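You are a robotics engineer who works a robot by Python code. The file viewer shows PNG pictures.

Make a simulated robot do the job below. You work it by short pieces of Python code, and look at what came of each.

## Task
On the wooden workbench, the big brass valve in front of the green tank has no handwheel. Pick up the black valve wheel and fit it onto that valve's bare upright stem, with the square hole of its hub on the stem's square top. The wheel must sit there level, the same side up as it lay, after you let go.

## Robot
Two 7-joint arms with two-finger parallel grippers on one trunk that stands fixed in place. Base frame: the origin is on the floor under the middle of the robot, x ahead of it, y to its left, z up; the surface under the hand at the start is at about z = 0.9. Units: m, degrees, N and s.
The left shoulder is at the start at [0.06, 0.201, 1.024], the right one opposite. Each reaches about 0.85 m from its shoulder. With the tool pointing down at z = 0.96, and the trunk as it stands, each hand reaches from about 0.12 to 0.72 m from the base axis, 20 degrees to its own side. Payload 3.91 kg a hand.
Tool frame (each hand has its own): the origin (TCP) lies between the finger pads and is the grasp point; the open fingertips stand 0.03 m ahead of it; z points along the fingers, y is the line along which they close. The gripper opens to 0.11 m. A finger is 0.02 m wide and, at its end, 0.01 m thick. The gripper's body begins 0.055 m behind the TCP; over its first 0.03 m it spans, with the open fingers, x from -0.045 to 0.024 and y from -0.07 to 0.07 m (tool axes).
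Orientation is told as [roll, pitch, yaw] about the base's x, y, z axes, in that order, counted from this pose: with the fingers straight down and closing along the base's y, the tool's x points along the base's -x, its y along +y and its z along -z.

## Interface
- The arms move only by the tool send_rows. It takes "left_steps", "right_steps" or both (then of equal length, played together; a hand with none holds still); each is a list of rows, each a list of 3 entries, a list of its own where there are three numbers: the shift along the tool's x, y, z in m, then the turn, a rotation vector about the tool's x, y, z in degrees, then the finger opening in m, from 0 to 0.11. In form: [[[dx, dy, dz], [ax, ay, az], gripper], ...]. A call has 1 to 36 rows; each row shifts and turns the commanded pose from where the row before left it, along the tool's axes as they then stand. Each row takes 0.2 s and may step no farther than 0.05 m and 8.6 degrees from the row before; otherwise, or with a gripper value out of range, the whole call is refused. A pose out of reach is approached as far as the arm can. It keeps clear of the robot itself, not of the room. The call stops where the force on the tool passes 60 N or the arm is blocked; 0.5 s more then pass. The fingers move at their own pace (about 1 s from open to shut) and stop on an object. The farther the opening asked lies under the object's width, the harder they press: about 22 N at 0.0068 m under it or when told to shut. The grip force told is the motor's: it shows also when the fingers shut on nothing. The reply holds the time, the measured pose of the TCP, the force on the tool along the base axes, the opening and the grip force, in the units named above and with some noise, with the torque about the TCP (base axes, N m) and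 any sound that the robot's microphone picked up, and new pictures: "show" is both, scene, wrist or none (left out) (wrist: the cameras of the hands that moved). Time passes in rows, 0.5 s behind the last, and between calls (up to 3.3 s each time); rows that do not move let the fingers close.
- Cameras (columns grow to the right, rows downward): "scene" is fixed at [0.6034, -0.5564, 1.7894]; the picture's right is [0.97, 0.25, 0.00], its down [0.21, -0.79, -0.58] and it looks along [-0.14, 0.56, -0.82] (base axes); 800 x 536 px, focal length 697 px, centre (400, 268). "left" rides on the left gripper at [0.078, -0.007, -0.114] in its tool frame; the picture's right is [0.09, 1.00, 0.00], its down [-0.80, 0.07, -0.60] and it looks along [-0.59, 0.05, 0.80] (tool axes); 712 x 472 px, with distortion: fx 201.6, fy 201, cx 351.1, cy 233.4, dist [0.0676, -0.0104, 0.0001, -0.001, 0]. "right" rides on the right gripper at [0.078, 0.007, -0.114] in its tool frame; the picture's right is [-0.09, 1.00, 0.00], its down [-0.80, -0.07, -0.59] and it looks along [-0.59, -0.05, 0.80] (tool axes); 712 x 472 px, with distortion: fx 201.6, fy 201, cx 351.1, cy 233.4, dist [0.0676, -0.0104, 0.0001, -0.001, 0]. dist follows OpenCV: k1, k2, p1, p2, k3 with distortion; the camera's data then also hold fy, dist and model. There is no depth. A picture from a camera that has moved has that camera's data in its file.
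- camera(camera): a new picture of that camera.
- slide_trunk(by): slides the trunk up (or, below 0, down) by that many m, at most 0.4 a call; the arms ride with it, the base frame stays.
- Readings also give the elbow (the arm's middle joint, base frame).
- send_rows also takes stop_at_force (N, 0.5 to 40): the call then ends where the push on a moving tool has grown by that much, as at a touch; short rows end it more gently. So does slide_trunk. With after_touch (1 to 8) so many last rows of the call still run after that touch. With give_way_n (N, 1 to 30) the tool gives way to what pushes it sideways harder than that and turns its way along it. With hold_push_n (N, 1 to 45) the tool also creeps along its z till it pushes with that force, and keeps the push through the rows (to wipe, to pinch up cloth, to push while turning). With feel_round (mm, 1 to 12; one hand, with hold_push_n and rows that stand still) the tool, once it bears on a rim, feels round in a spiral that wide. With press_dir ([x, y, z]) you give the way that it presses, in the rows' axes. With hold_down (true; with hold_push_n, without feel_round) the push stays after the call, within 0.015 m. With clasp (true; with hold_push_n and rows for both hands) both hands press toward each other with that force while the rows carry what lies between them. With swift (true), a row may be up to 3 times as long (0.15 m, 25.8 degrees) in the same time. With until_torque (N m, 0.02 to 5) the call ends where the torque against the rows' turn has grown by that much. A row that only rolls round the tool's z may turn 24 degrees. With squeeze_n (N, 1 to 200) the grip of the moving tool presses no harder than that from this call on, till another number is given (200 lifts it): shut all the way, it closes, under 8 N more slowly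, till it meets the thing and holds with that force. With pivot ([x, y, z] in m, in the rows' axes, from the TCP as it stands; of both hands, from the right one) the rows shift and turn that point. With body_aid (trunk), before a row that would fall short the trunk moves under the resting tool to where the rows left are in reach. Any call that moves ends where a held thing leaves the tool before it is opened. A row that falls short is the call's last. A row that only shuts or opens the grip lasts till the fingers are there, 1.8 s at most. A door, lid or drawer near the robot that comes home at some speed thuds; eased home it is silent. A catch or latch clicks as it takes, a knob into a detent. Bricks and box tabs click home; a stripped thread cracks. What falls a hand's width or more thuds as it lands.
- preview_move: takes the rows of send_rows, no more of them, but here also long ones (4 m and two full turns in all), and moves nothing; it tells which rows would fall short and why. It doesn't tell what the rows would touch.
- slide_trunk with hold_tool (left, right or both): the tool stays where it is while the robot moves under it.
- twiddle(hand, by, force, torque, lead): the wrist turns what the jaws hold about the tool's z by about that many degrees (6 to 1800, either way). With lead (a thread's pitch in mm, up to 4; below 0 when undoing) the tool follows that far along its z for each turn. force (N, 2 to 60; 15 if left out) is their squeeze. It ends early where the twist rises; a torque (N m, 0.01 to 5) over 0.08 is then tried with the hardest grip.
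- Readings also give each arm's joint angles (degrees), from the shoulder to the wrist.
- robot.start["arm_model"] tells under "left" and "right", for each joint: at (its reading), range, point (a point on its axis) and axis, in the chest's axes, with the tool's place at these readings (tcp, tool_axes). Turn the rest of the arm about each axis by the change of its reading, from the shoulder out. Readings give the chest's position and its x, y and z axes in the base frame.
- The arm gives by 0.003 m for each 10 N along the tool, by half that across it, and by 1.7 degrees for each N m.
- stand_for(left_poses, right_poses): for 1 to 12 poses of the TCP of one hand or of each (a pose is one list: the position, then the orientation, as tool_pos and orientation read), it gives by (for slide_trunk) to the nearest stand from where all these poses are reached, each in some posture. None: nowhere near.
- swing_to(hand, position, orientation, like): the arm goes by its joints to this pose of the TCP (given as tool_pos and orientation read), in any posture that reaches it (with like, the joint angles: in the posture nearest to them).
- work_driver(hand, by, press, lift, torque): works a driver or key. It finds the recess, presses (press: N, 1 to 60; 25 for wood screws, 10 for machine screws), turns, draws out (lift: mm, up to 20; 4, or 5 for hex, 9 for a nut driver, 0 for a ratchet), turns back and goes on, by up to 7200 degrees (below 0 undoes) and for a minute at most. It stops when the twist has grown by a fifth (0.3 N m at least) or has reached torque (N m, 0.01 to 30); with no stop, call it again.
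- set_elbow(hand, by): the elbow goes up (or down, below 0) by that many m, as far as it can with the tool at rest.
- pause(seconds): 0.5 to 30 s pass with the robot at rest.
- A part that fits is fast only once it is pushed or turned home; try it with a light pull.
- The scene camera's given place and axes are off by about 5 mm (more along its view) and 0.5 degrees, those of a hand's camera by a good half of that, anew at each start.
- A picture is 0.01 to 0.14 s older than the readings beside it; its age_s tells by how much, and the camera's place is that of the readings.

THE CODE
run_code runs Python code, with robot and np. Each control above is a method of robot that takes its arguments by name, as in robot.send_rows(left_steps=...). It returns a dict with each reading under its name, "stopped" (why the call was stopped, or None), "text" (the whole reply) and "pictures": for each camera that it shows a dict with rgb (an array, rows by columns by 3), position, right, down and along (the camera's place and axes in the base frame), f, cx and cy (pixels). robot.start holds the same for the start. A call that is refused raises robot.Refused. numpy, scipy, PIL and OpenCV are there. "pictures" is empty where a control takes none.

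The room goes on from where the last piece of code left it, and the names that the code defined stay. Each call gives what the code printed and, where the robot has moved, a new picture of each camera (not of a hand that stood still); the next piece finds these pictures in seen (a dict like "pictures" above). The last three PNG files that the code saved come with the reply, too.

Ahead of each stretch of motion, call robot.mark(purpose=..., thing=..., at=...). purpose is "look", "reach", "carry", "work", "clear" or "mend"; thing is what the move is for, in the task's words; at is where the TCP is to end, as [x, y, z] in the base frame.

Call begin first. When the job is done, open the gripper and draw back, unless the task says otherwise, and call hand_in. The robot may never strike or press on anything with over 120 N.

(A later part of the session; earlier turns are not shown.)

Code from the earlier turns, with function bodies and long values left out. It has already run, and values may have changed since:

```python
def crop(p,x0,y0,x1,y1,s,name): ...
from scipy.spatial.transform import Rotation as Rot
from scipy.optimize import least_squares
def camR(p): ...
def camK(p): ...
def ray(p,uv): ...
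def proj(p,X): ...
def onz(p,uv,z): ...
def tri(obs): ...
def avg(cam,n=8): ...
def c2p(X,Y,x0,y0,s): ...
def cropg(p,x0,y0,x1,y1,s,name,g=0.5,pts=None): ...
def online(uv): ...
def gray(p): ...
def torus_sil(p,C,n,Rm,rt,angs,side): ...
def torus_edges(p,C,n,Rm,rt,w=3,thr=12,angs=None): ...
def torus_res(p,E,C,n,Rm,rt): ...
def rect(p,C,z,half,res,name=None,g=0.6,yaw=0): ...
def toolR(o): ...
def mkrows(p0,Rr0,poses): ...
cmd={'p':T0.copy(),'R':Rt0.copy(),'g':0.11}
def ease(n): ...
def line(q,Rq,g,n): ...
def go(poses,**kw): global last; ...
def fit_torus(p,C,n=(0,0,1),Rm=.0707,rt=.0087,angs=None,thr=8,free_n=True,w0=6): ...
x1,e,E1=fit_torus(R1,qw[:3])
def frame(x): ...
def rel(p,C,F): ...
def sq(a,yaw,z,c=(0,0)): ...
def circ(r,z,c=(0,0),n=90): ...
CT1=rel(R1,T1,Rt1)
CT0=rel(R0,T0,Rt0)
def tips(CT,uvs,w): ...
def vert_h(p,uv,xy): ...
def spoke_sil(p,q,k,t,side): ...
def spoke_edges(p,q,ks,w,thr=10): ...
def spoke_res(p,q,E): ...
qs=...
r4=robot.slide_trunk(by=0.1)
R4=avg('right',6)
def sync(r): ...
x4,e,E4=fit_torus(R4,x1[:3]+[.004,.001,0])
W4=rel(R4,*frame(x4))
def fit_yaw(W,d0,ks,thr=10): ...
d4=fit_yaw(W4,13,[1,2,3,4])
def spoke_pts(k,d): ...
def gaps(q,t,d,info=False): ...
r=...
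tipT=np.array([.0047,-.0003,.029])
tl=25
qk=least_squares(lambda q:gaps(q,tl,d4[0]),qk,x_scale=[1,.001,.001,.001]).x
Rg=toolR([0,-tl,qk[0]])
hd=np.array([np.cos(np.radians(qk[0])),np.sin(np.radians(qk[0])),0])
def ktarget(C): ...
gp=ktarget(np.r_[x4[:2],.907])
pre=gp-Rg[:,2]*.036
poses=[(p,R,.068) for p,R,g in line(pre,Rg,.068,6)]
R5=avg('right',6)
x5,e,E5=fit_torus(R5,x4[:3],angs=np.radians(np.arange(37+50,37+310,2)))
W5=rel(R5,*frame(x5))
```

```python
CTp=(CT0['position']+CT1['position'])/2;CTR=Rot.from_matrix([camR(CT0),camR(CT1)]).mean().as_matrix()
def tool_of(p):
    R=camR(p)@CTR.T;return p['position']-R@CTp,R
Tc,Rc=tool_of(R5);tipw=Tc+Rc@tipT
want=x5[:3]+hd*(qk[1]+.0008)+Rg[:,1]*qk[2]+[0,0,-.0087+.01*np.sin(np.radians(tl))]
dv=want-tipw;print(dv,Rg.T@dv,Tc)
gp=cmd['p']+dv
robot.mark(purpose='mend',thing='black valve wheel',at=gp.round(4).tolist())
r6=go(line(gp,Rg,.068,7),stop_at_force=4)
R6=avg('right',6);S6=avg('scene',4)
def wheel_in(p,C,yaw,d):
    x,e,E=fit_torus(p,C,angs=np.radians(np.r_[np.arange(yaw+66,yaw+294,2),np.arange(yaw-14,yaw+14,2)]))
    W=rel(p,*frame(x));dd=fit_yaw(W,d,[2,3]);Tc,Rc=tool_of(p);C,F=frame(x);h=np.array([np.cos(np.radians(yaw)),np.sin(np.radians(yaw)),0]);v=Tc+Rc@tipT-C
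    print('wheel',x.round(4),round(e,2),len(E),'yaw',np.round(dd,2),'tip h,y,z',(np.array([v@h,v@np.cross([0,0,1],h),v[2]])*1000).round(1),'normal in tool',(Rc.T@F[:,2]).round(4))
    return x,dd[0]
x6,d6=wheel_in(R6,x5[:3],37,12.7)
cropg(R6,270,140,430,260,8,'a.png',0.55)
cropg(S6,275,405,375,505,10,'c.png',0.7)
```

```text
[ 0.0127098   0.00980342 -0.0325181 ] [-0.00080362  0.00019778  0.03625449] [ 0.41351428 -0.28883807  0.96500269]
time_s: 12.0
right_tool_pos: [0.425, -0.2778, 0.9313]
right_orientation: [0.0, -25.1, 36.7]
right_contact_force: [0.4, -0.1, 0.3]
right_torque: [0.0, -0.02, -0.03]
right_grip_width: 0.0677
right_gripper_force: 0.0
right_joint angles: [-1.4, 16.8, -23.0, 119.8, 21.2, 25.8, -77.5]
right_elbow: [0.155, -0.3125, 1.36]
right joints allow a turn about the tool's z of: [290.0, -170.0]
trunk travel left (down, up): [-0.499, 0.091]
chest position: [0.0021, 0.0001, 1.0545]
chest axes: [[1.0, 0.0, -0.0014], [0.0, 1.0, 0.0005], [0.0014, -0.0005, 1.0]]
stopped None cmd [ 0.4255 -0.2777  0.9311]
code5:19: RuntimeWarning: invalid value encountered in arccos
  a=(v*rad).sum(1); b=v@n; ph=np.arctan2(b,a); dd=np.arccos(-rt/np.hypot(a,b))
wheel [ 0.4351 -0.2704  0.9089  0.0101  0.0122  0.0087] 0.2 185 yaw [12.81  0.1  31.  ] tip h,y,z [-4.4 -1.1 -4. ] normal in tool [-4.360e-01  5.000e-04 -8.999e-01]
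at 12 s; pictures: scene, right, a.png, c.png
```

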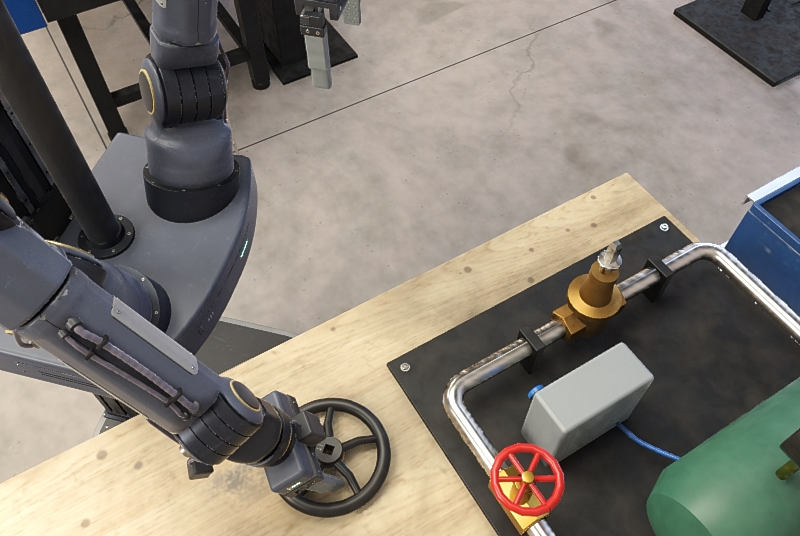

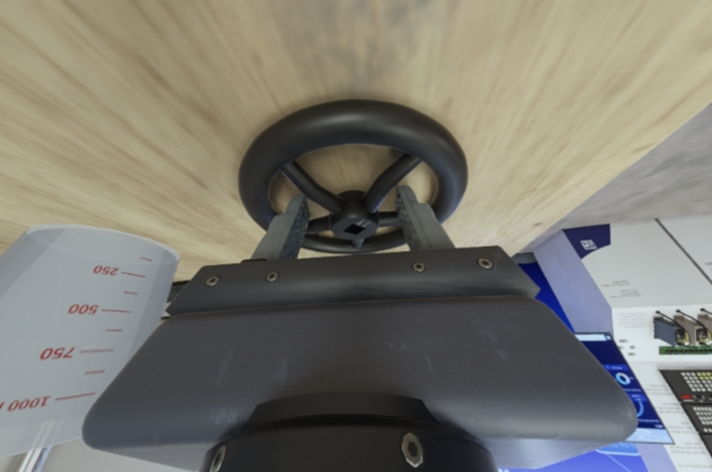

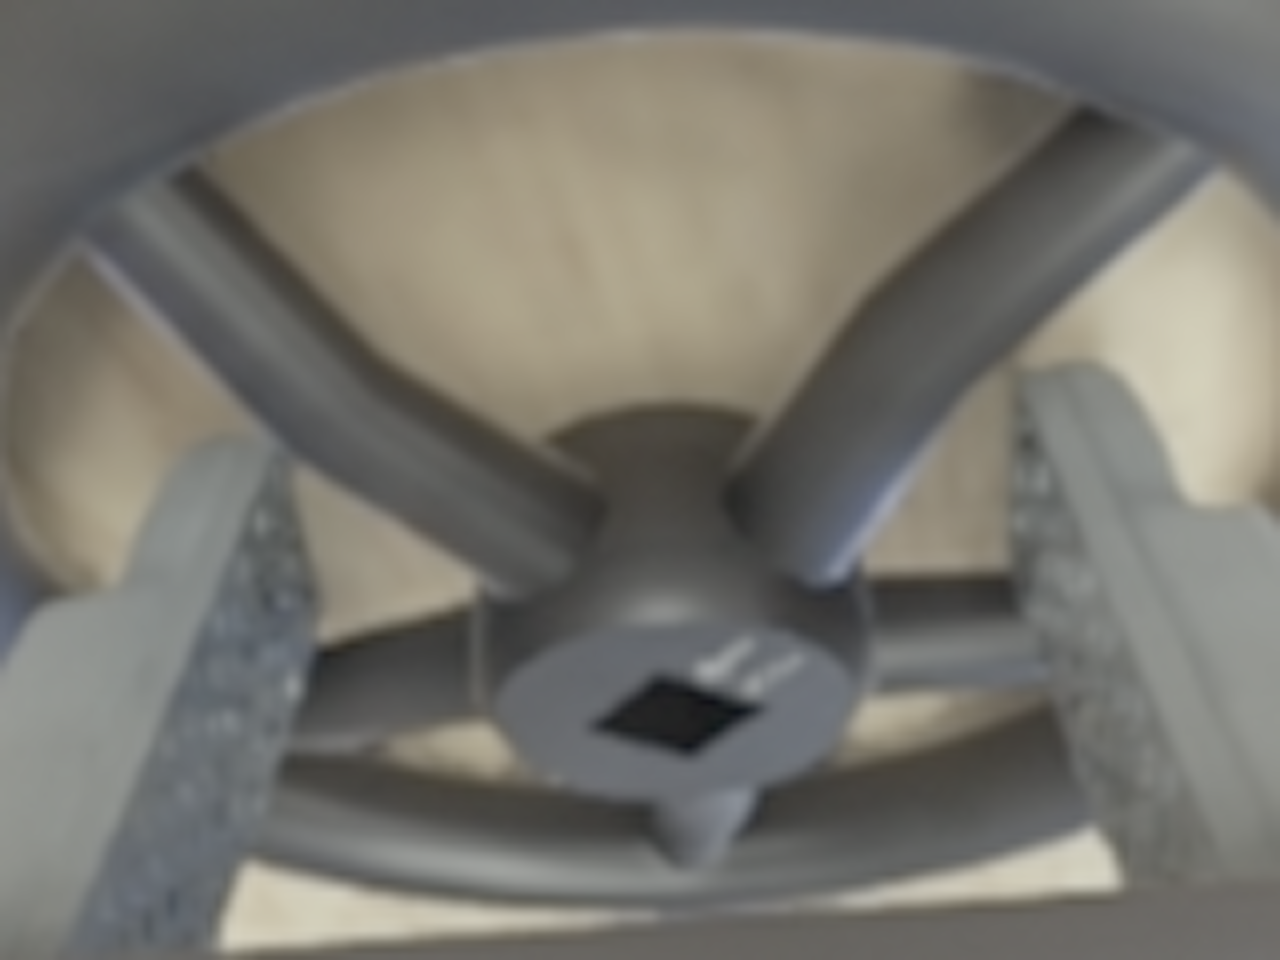

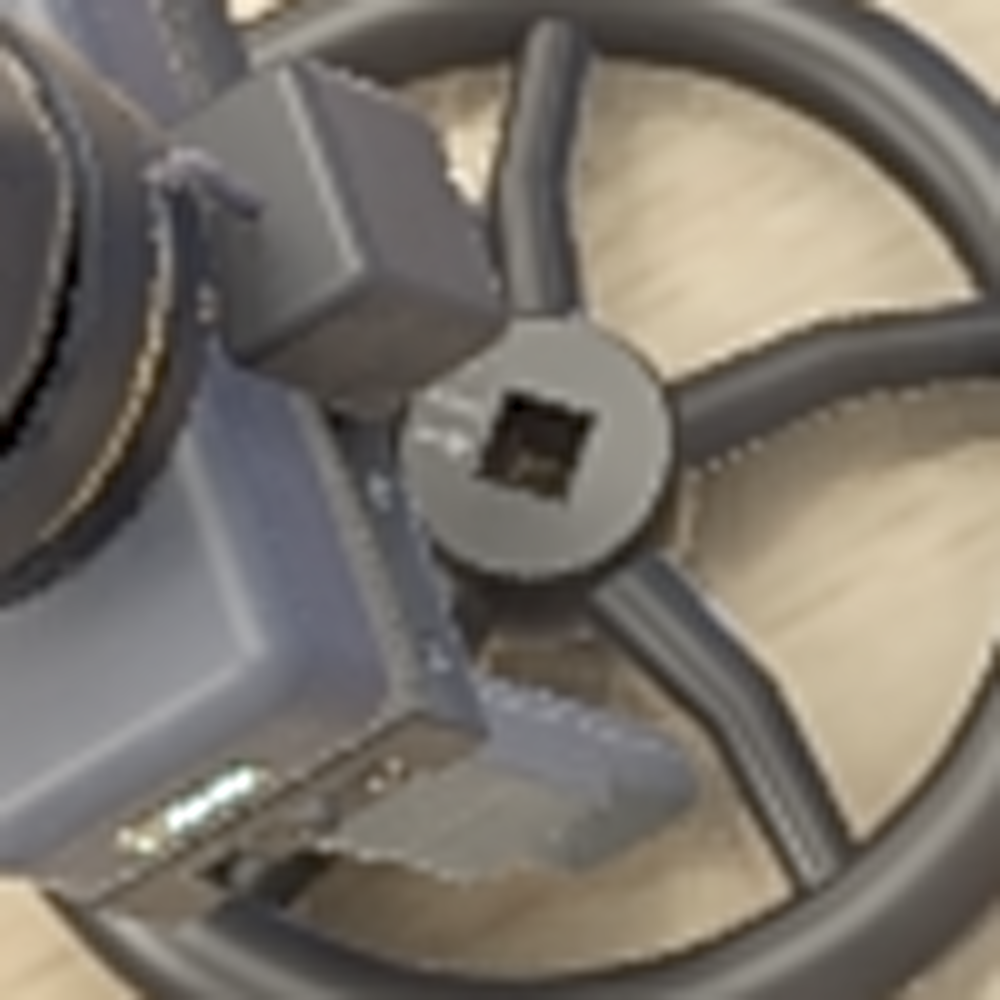

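```python
gp=cmd['p']+Rg[:,2]*.001+hd*.0005
robot.mark(purpose='mend',thing='black valve wheel',at=gp.round(4).tolist())
r7=go([(gp,Rg,.054),(gp,Rg,0.0)])
R7=avg('right',6);S7=avg('scene',4)
x7,d7=wheel_in(R7,x6[:3],37,12.7)
cropg(R7,270,140,430,260,8,'a.png',0.55)
cropg(S7,275,405,375,505,10,'c.png',0.7)
```

```text
time_s: 13.3
right_tool_pos: [0.4258, -0.2775, 0.9313]
right_orientation: [0.1, -24.4, 36.7]
right_contact_force: [-2.7, 0.4, 4.1]
right_torque: [-0.08, 0.28, -0.09]
right_grip_width: 0.0434
right_gripper_force: 21.4
right_joint angles: [-2.3, 17.1, -23.6, 119.5, 20.2, 26.0, -76.1]
right_elbow: [0.1592, -0.308, 1.3606]
right joints allow a turn about the tool's z of: [290.0, -170.0]
trunk travel left (down, up): [-0.499, 0.091]
chest position: [0.0017, 0.0003, 1.0546]
chest axes: [[1.0, 0.0, -0.001], [0.0, 1.0, 0.0003], [0.001, -0.0003, 1.0]]
stopped None cmd [ 0.4262 -0.2772  0.9302]
wheel [ 0.4355 -0.2701  0.9086  0.0116  0.0093  0.0086] 0.2 211 yaw [16.22  0.1  24.  ] tip h,y,z [-5.3 -0.  -4.3] normal in tool [-0.4278  0.0013 -0.9039]
at 13 s; pictures: scene, right, a.png, c.png
```

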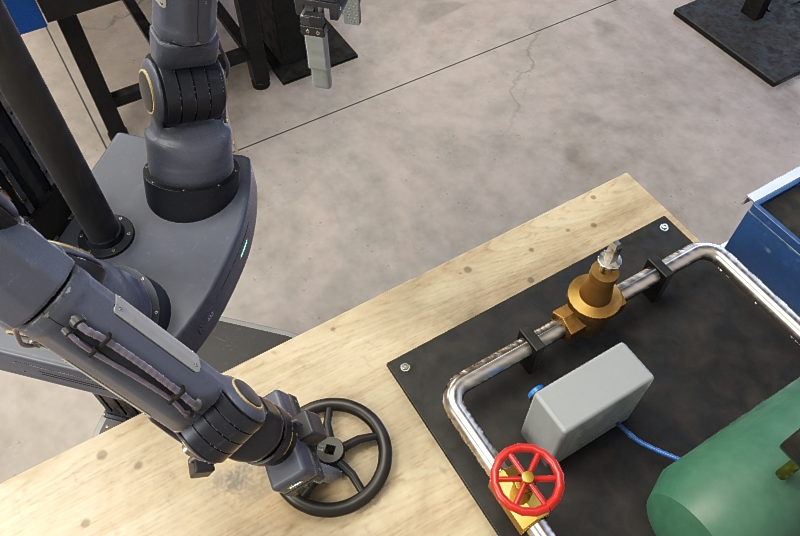

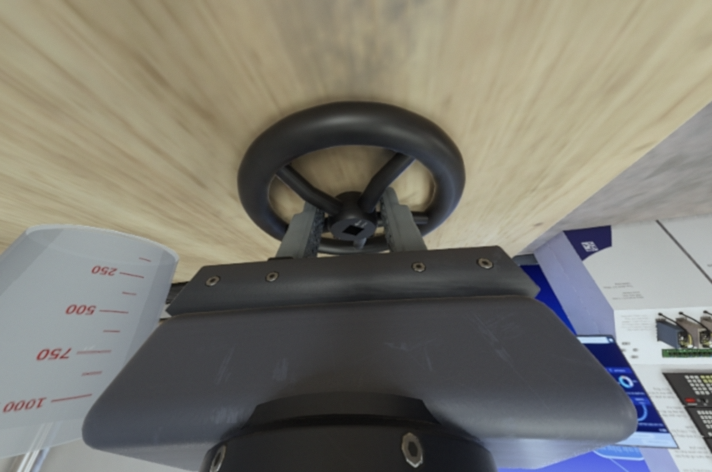

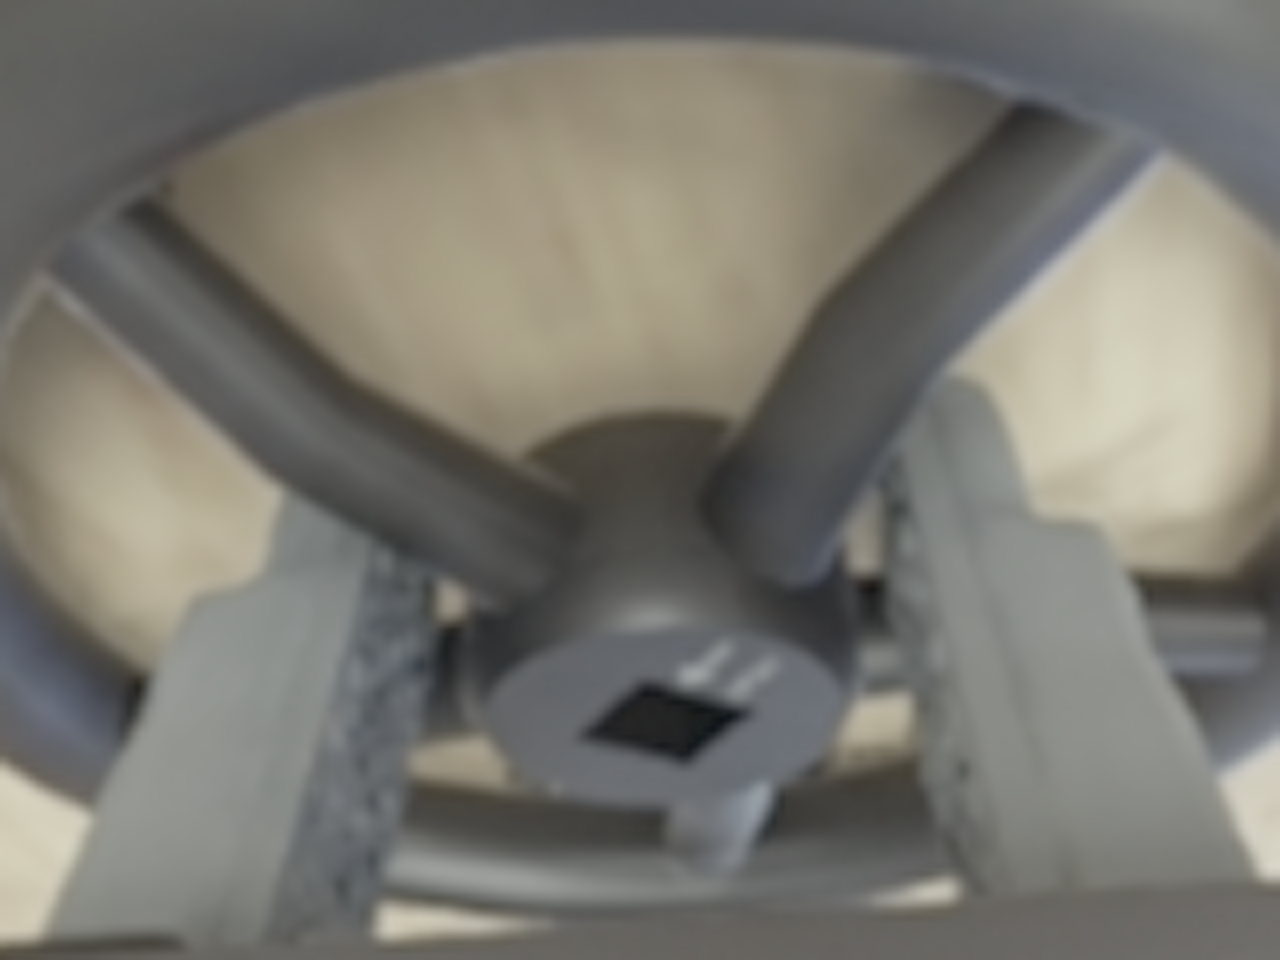

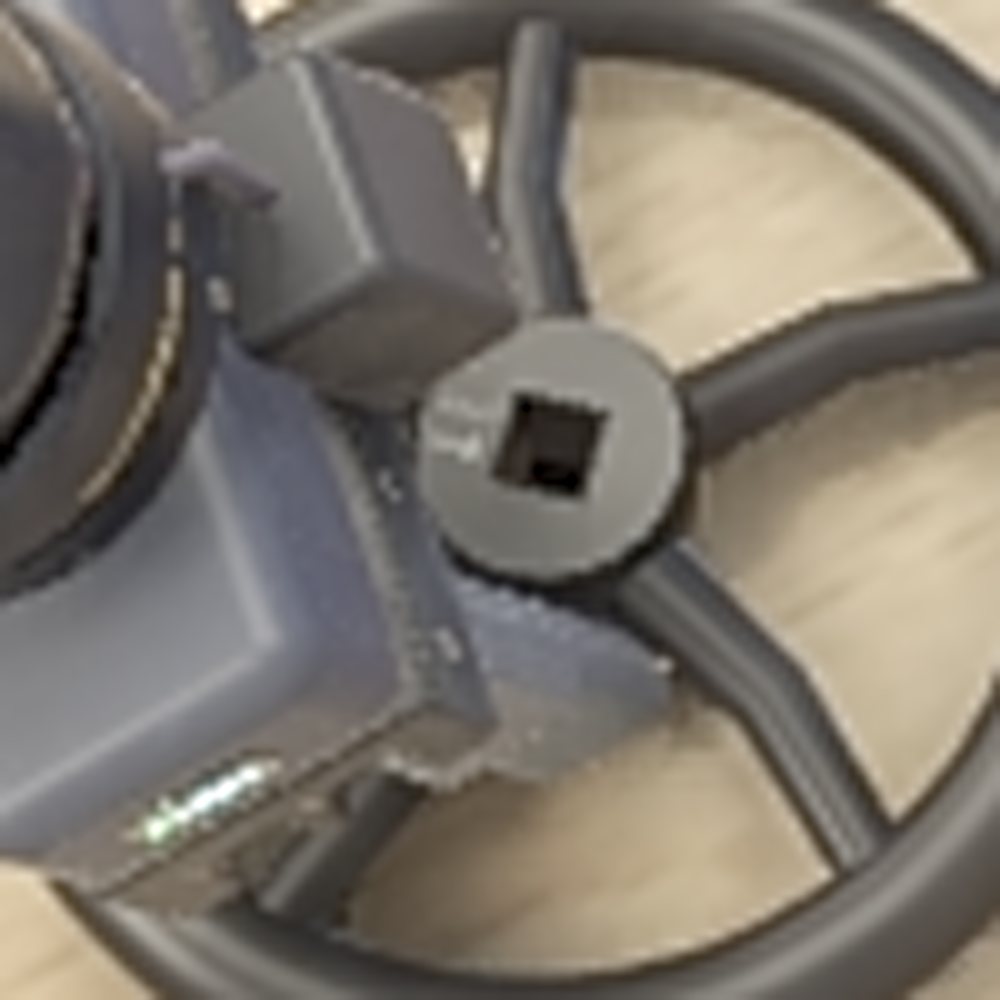

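```python
gp=cmd['p']+[0,0,.02]
robot.mark(purpose='carry',thing='black valve wheel',at=gp.round(4).tolist())
r8=go(line(gp,Rg,0,6))
R8=avg('right',6);S8=avg('scene',4)
cropg(R8,220,80,480,280,5,'a.png',0.55)
x8,d8=wheel_in(R8,x7[:3]+[0,0,.018],37,16)
```

```text
time_s: 15.1
right_tool_pos: [0.4258, -0.2781, 0.9503]
right_orientation: [-0.3, -24.8, 36.7]
right_contact_force: [0.3, 0.4, 0.5]
right_torque: [-0.01, 0.03, -0.01]
right_grip_width: 0.0441
right_gripper_force: 0.0
right_joint angles: [-5.2, 14.3, -25.4, 118.8, 16.4, 28.7, -71.6]
right_elbow: [0.1434, -0.3077, 1.3637]
right joints allow a turn about the tool's z of: [290.0, -170.0]
trunk travel left (down, up): [-0.499, 0.091]
chest position: [0.002, 0.0001, 1.0546]
chest axes: [[1.0, 0.0, -0.0014], [0.0, 1.0, 0.0005], [0.0014, -0.0005, 1.0]]
stopped None cmd [ 0.4262 -0.2772  0.9502]
wheel [ 0.4404 -0.2689  0.9178 -0.093  -0.0406  0.0086] 0.28 137 yaw [19.9   0.26 12.  ] tip h,y,z [-10.2  -0.    5.9] normal in tool [-0.3248  0.0183 -0.9456]
at 16 s; pictures: scene, right, a.png
```

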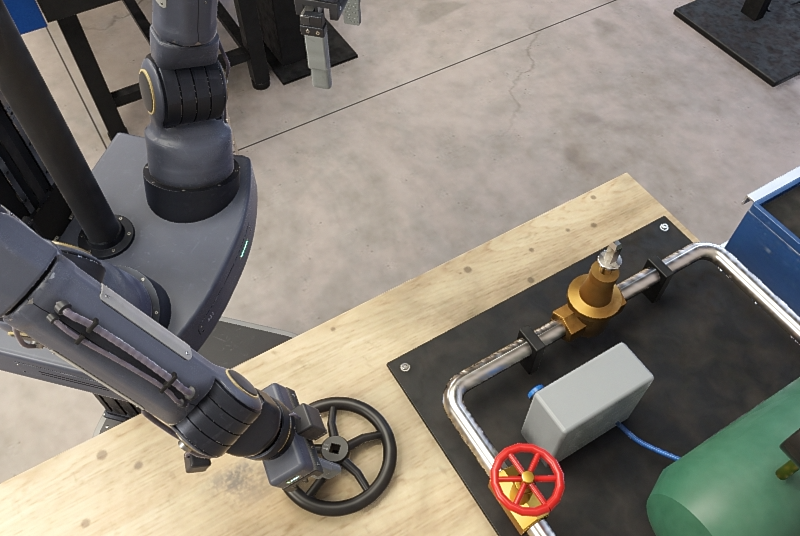

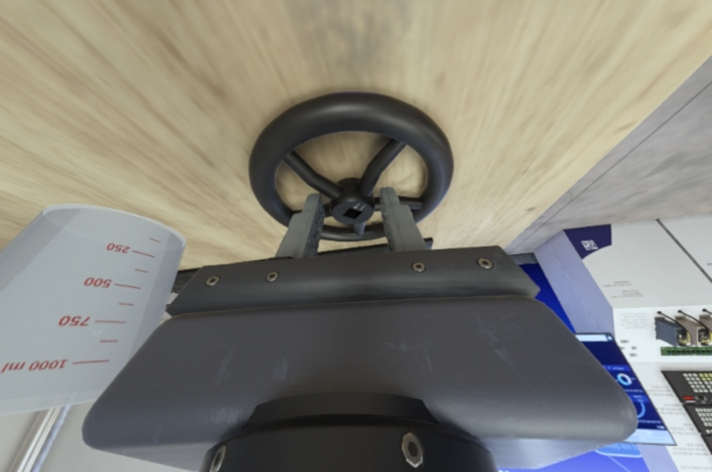

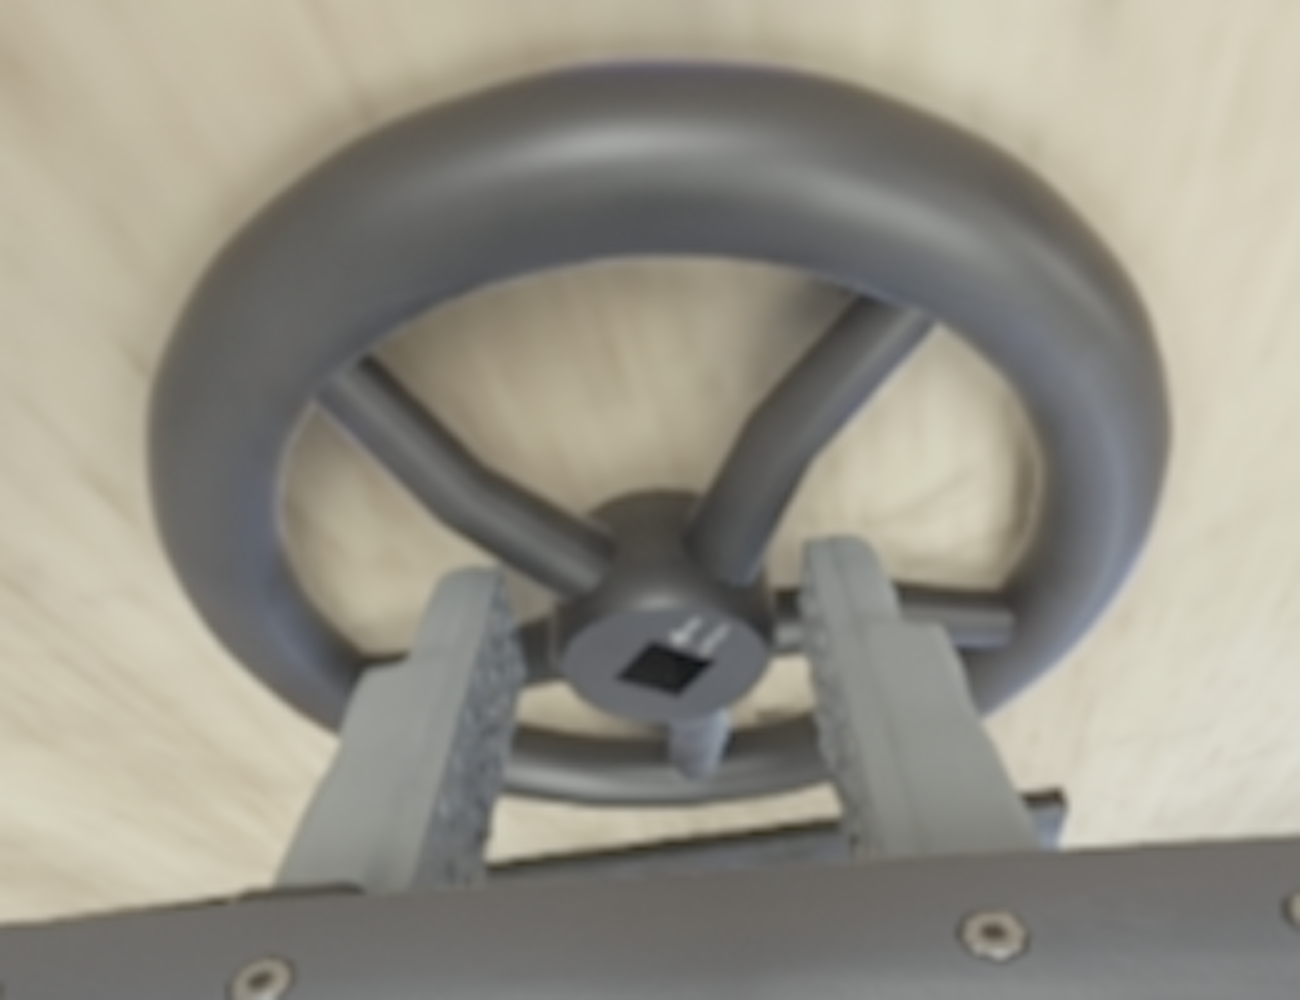

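```python
print(cmd, r8['text'])
R9=avg('right',4);S9=avg('scene',4)
x9,d9=wheel_in(R9,x7[:3]+[.005,.002,0.002],37,16)
print(fit_torus(S9,[.438,-.263,.9065],Rm=.07086,angs=np.radians(np.arange(-110,130,2)))[:2])
print(np.abs(R9['fl']-R8['fl']).mean())
rp=robot.pause(seconds=0.5);print(rp['text'])
R9=avg('right',4);L9=avg('left',4)
cropg(R9,220,80,480,280,5,'a.png',0.55)
cropg(S9,265,385,410,530,7,'b.png',0.7)
cropg(L9,110,80,260,200,7,'c.png',0.7)
```

```text
{'p': array([ 0.42624821, -0.2771803 ,  0.95019809]), 'R': array([[-7.24399420e-01, -6.00950390e-01,  3.37792997e-01],
       [-5.44646018e-01,  7.99286325e-01,  2.53972609e-01],
       [-4.22618262e-01,  2.77555756e-17, -9.06307787e-01]]), 'g': np.float64(0.0)} time_s: 15.1
left_tool_pos: [0.3671, 0.0829, 1.2946]
left_orientation: [0.1, 0.1, 0.0]
left_contact_force: [0.7, 0.6, -0.8]
left_torque: [-0.02, -0.01, -0.03]
left_grip_width: 0.11
left_gripper_force: 0.1
left_joint angles: [-43.4, 16.6, -4.0, 63.4, -15.4, 112.4, 35.2]
left_elbow: [0.1309, 0.2498, 1.382]
right_tool_pos: [0.4258, -0.2781, 0.9503]
right_orientation: [-0.3, -24.8, 36.7]
right_contact_force: [0.3, 0.4, 0.5]
right_torque: [-0.01, 0.03, -0.01]
right_grip_width: 0.0441
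right_gripper_force: 0.0
right_joint angles: [-5.2, 14.3, -25.4, 118.8, 16.4, 28.7, -71.6]
right_elbow: [0.1434, -0.3077, 1.3637]
right joints allow a turn about the tool's z of: [290.0, -170.0]
trunk travel left (down, up): [-0.499, 0.091]
chest position: [0.002, 0.0001, 1.0546]
chest axes: [[1.0, 0.0, -0.0014], [0.0, 1.0, 0.0005], [0.0014, -0.0005, 1.0]]
wheel [ 0.442  -0.2669  0.9073  0.0118  0.0112  0.0086] 0.2 208 yaw [16.85  0.1  31.  ] tip h,y,z [-14.5  -2.8  21.8] normal in tool [-0.4398 -0.0127 -0.898 ]
(array([ 0.44004359, -0.26106192,  0.90739131,  0.00147092,  0.00753187,
        0.00877429]), np.float64(0.10137725205777692))
7.169536159779089
time_s: 16.5
left_tool_pos: [0.3671, 0.0834, 1.2953]
left_orientation: [0.1, 0.1, 0.1]
left_contact_force: [0.4, 0.5, -0.6]
left_mean force: [0.34, -0.03, -0.21]
left_torque: [0.0, 0.05, -0.02]
left_grip_width: 0.11
left_gripper_force: 0.1
left_joint angles: [-43.3, 16.6, -4.0, 63.4, -15.4, 112.4, 35.1]
left_elbow: [0.1309, 0.2498, 1.382]
right_tool_pos: [0.4262, -0.2821, 0.9574]
right_orientation: [-0.9, -25.2, 37.0]
right_contact_force: [-3.3, -6.3, 17.4]
right_mean force: [-3.22, -6.09, 17.03]
right_torque: [-0.09, 0.0, -0.06]
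right_grip_width: 0.0
right_gripper_force: 16.6
right_joint angles: [-5.6, 13.2, -25.8, 118.7, 15.7, 29.2, -71.2]
right_elbow: [0.1363, -0.3077, 1.3652]
trunk travel left (down, up): [-0.499, 0.091]
chest position: [0.0012, -0.0004, 1.0559]
chest axes: [[1.0, -0.0001, -0.0002], [0.0001, 1.0, 0.0006], [0.0002, -0.0006, 1.0]]
at 17 s; pictures: scene, right, a.png, b.png, c.png
```

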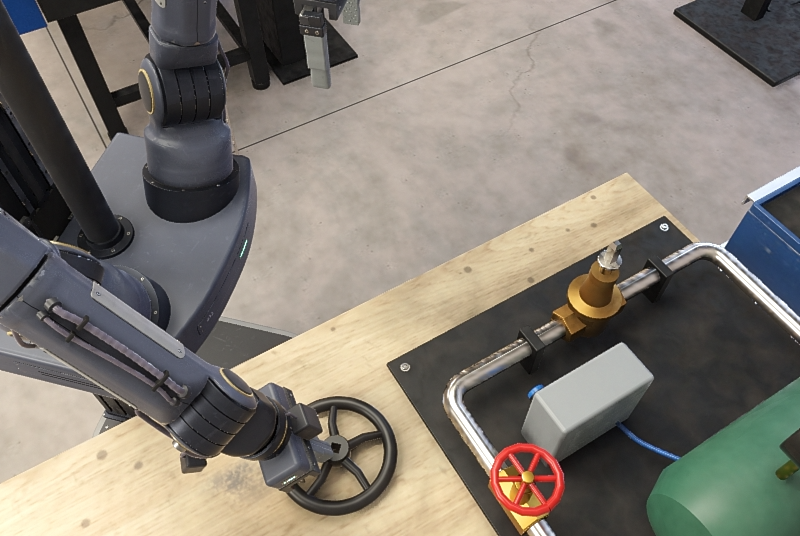

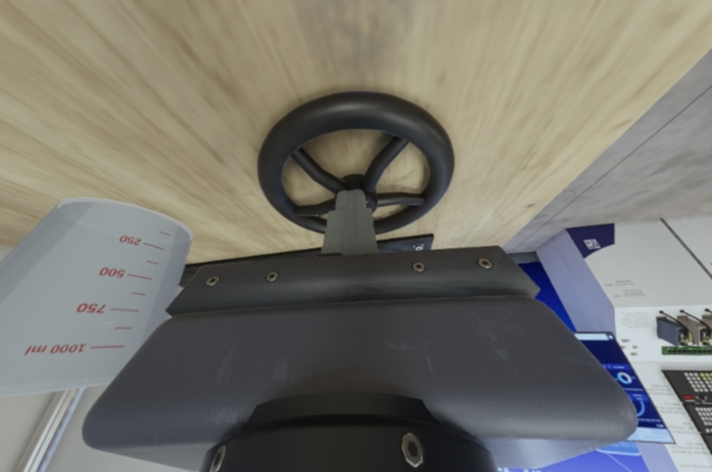

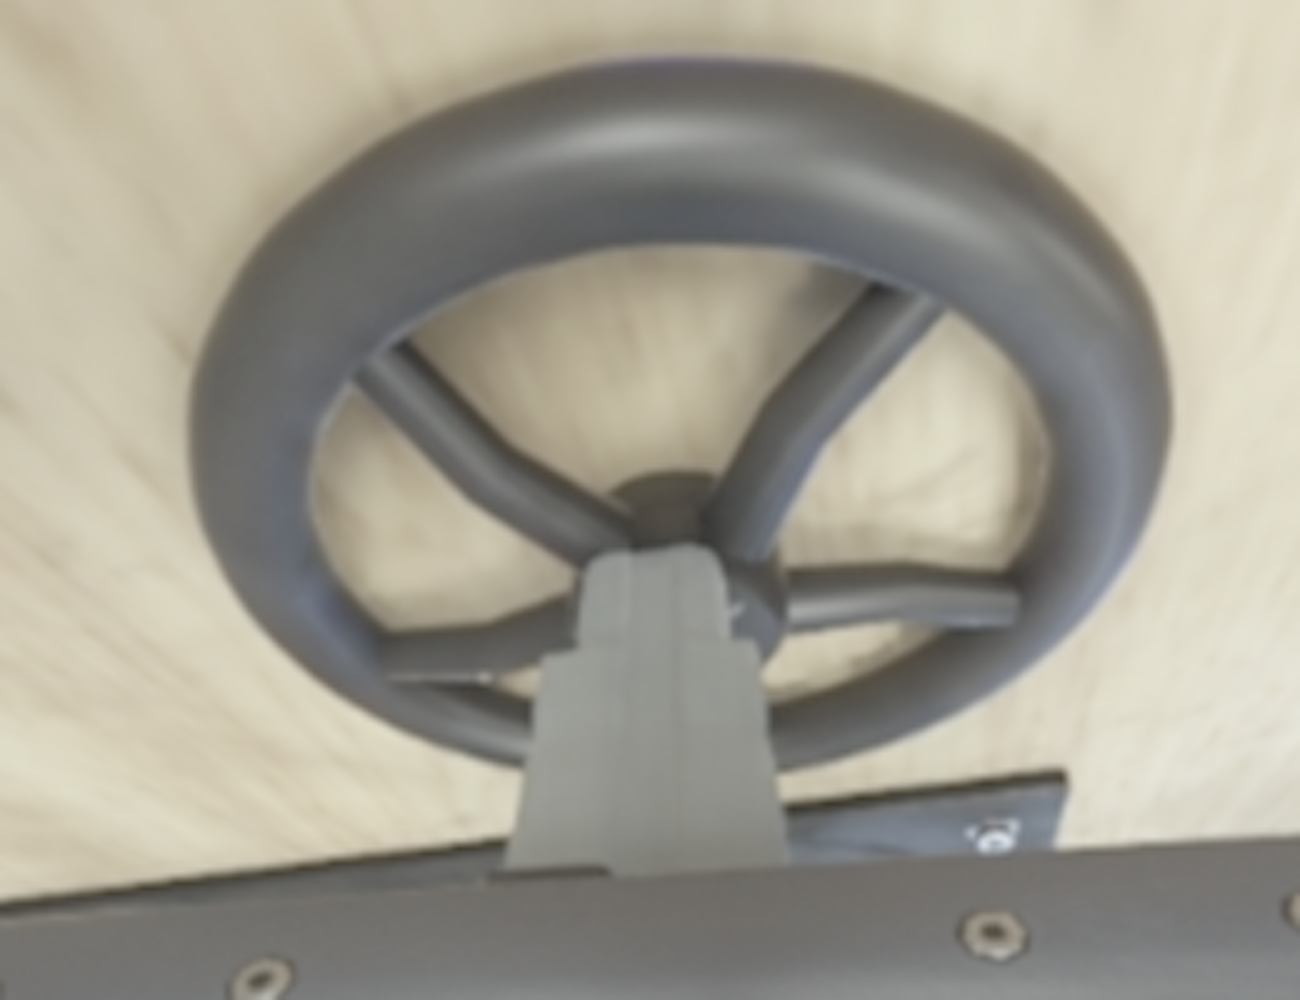

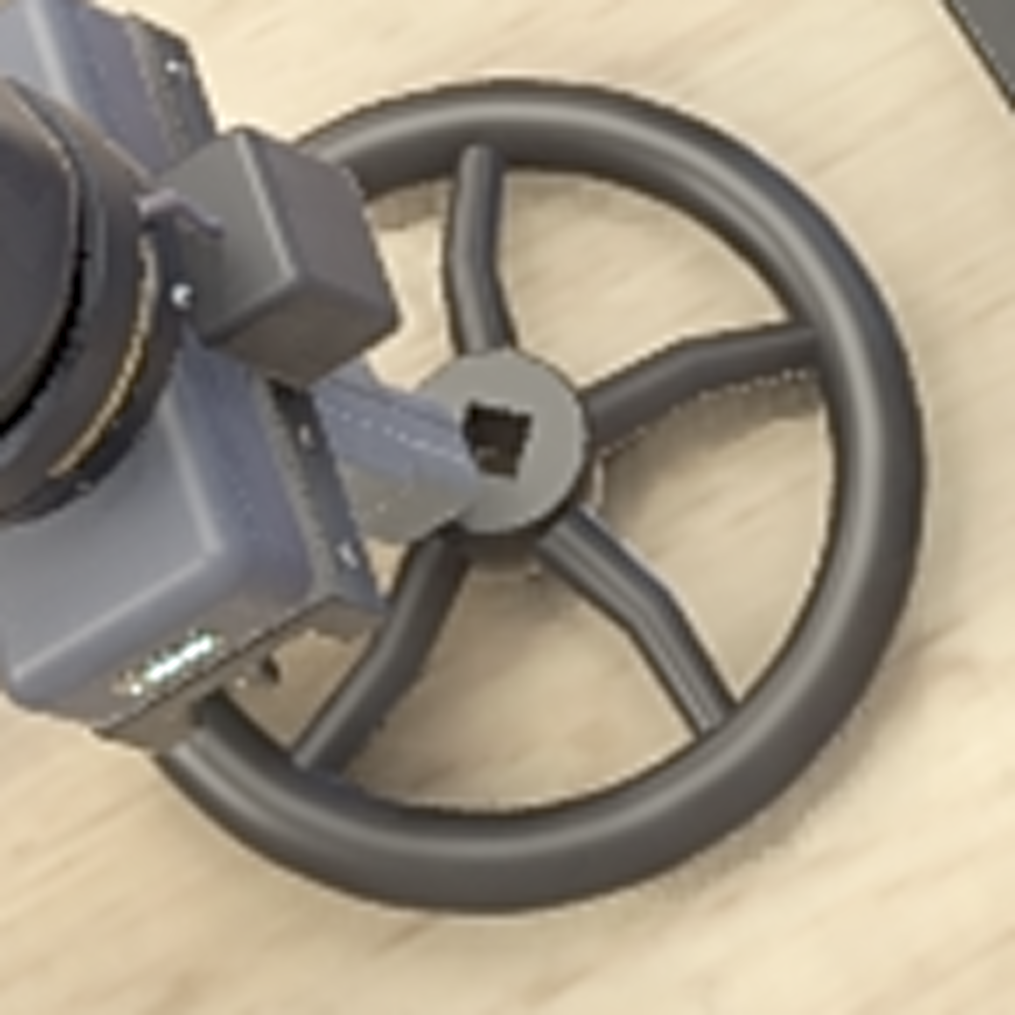

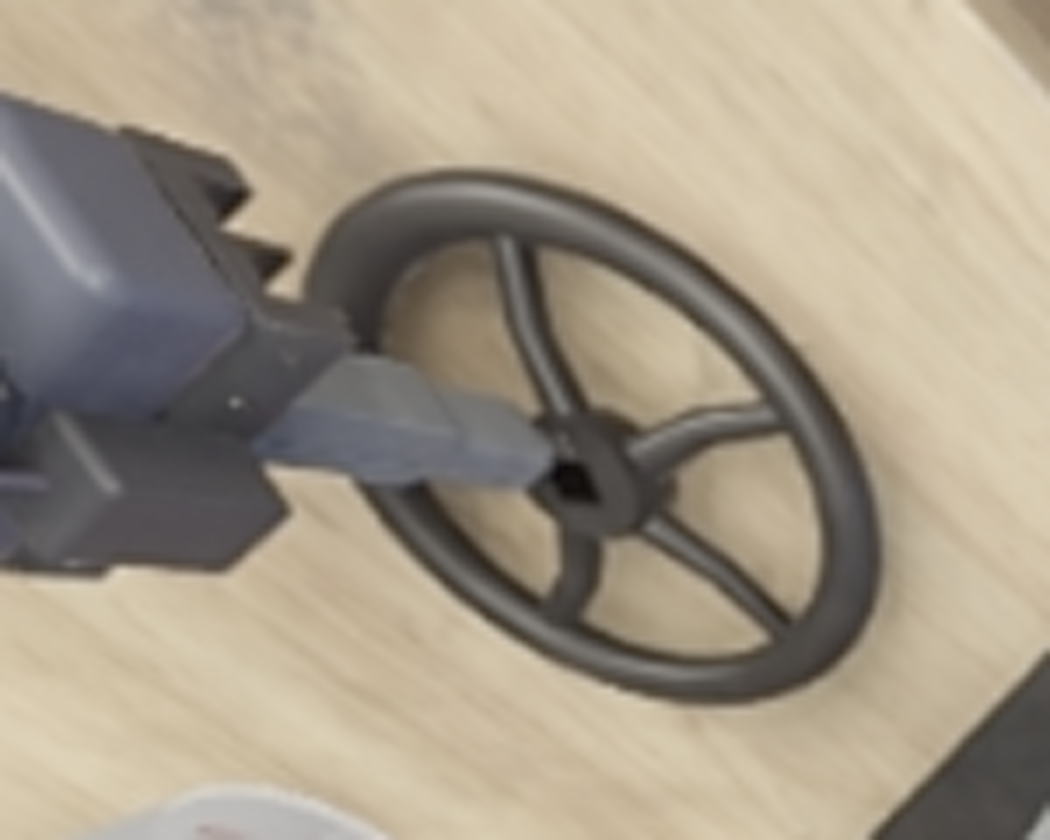

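```python
yawg=37.4
Rg=toolR([0,-tl,yawg]);hd=np.array([np.cos(np.radians(yawg)),np.sin(np.radians(yawg)),0])
g7=cmd['p']-[0,0,.02]
gp=g7+np.r_[(x9-x7)[:2],0];pre=gp-Rg[:,2]*.032
robot.mark(purpose='mend',thing='black valve wheel',at=pre.round(4).tolist())
r10=go([(p,R,.068) for p,R,g in line(pre,Rg,.068,4)])
R10=avg('right',6);S10=avg('scene',4)
x10,d10=wheel_in(R10,x9[:3],yawg,16.8)
```

```text
time_s: 17.8
right_tool_pos: [0.4215, -0.2827, 0.958]
right_orientation: [0.1, -24.7, 37.2]
right_contact_force: [-1.0, -0.3, -0.7]
right_torque: [-0.01, 0.01, 0.02]
right_grip_width: 0.0678
right_gripper_force: 0.1
right_joint angles: [-5.4, 12.5, -25.9, 118.5, 14.9, 31.0, -71.1]
right_elbow: [0.134, -0.309, 1.3676]
right joints allow a turn about the tool's z of: [290.0, -110.0]
trunk travel left (down, up): [-0.499, 0.091]
chest position: [0.0007, -0.0001, 1.0547]
chest axes: [[1.0, 0.0, -0.0014], [0.0, 1.0, 0.0005], [0.0014, -0.0005, 1.0]]
stopped None cmd [ 0.422  -0.2822  0.9592]
wheel [ 0.4428 -0.2666  0.908   0.0123  0.0082  0.0087] 0.1 220 yaw [17.05  0.1  31.  ] tip h,y,z [-18.2  -1.   23.5] normal in tool [-0.4277  0.0015 -0.9039]
at 18 s; pictures: scene, right
```

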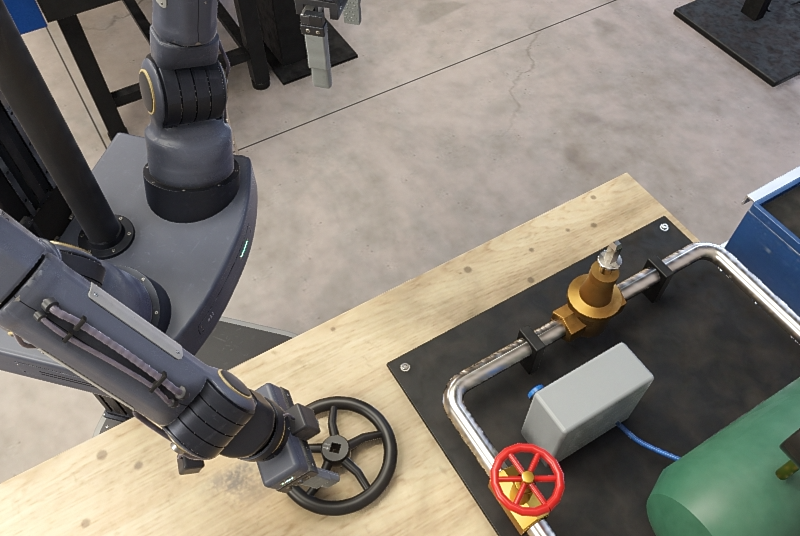

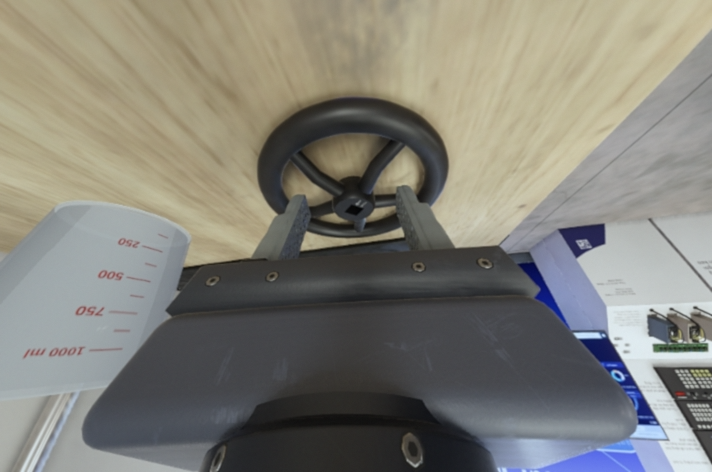

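```python
gp=cmd['p']+hd*.0135+Rg[:,1]*.0008+[0,0,-.0287]
robot.mark(purpose='mend',thing='black valve wheel',at=gp.round(4).tolist())
r11=go(line(gp,Rg,.068,6)+[(gp,Rg,.03)])
R11=avg('right',6)
x11,d11=wheel_in(R11,x10[:3],yawg,17)
```

```text
time_s: 20.3
right_tool_pos: [0.4309, -0.2729, 0.9312]
right_orientation: [0.1, -24.5, 37.2]
right_contact_force: [-2.3, 3.4, 4.0]
right_torque: [-0.1, 0.17, -0.06]
right_grip_width: 0.0433
right_gripper_force: 21.8
right_joint angles: [-2.3, 17.9, -22.7, 118.6, 19.9, 26.3, -75.3]
right_elbow: [0.163, -0.3062, 1.3588]
right joints allow a turn about the tool's z of: [290.0, -170.0]
trunk travel left (down, up): [-0.499, 0.091]
chest position: [0.0012, 0.0, 1.0553]
chest axes: [[1.0, 0.0001, -0.0009], [-0.0001, 1.0, 0.0], [0.0009, 0.0, 1.0]]
stopped None cmd [ 0.4322 -0.2734  0.9305]
wheel [ 0.4413 -0.2663  0.9076  0.0103  0.0107  0.0087] 0.2 210 yaw [16.59  0.1  25.  ] tip h,y,z [-5.3 -0.  -4.4] normal in tool [-0.4269  0.003  -0.9043]
at 20 s; pictures: scene, right
```

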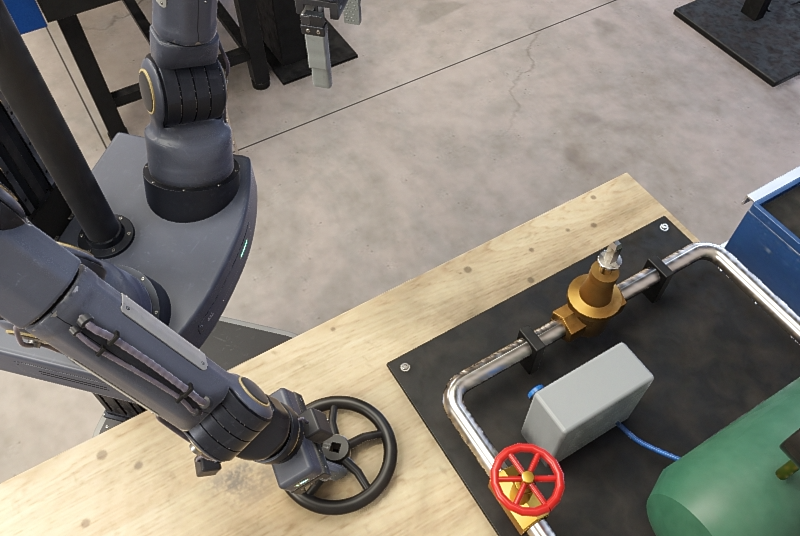

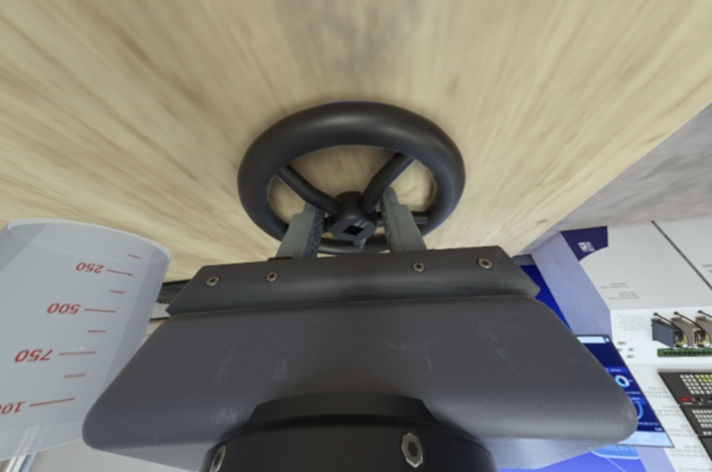

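```python
gp=cmd['p']+[0,0,.028]
robot.mark(purpose='carry',thing='black valve wheel',at=gp.round(4).tolist())
r12=go(line(gp,Rg,.03,6),show='wrist')
R12=avg('right',6);S12=avg('scene',4)
cropg(R12,220,80,480,280,5,'a.png',0.55)
x12,d12=wheel_in(R12,x11[:3]+[0,0,.026],yawg,16.6)
```

```text
time_s: 21.7
right_tool_pos: [0.4322, -0.2748, 0.9581]
right_orientation: [-0.1, -24.5, 37.2]
right_contact_force: [0.5, 0.0, -11.8]
right_torque: [-0.11, 0.17, -0.01]
right_grip_width: 0.0433
right_gripper_force: 21.9
right_joint angles: [-6.6, 14.0, -25.3, 117.5, 14.4, 30.5, -68.8]
right_elbow: [0.1439, -0.3075, 1.365]
right joints allow a turn about the tool's z of: [280.0, -170.0]
trunk travel left (down, up): [-0.499, 0.091]
chest position: [0.0015, -0.0013, 1.0564]
chest axes: [[1.0, 0.0, -0.002], [0.0, 1.0, 0.0008], [0.002, -0.0008, 1.0]]
stopped None cmd [ 0.4322 -0.2734  0.9585]
wheel [ 0.4436 -0.2667  0.9346  0.0036  0.0088  0.0089] 0.1 222 yaw [16.74  0.1  26.  ] tip h,y,z [-5.7 -0.  -4. ] normal in tool [-0.4214  0.003  -0.9069]
at 22 s; pictures: scene, right, a.png
```

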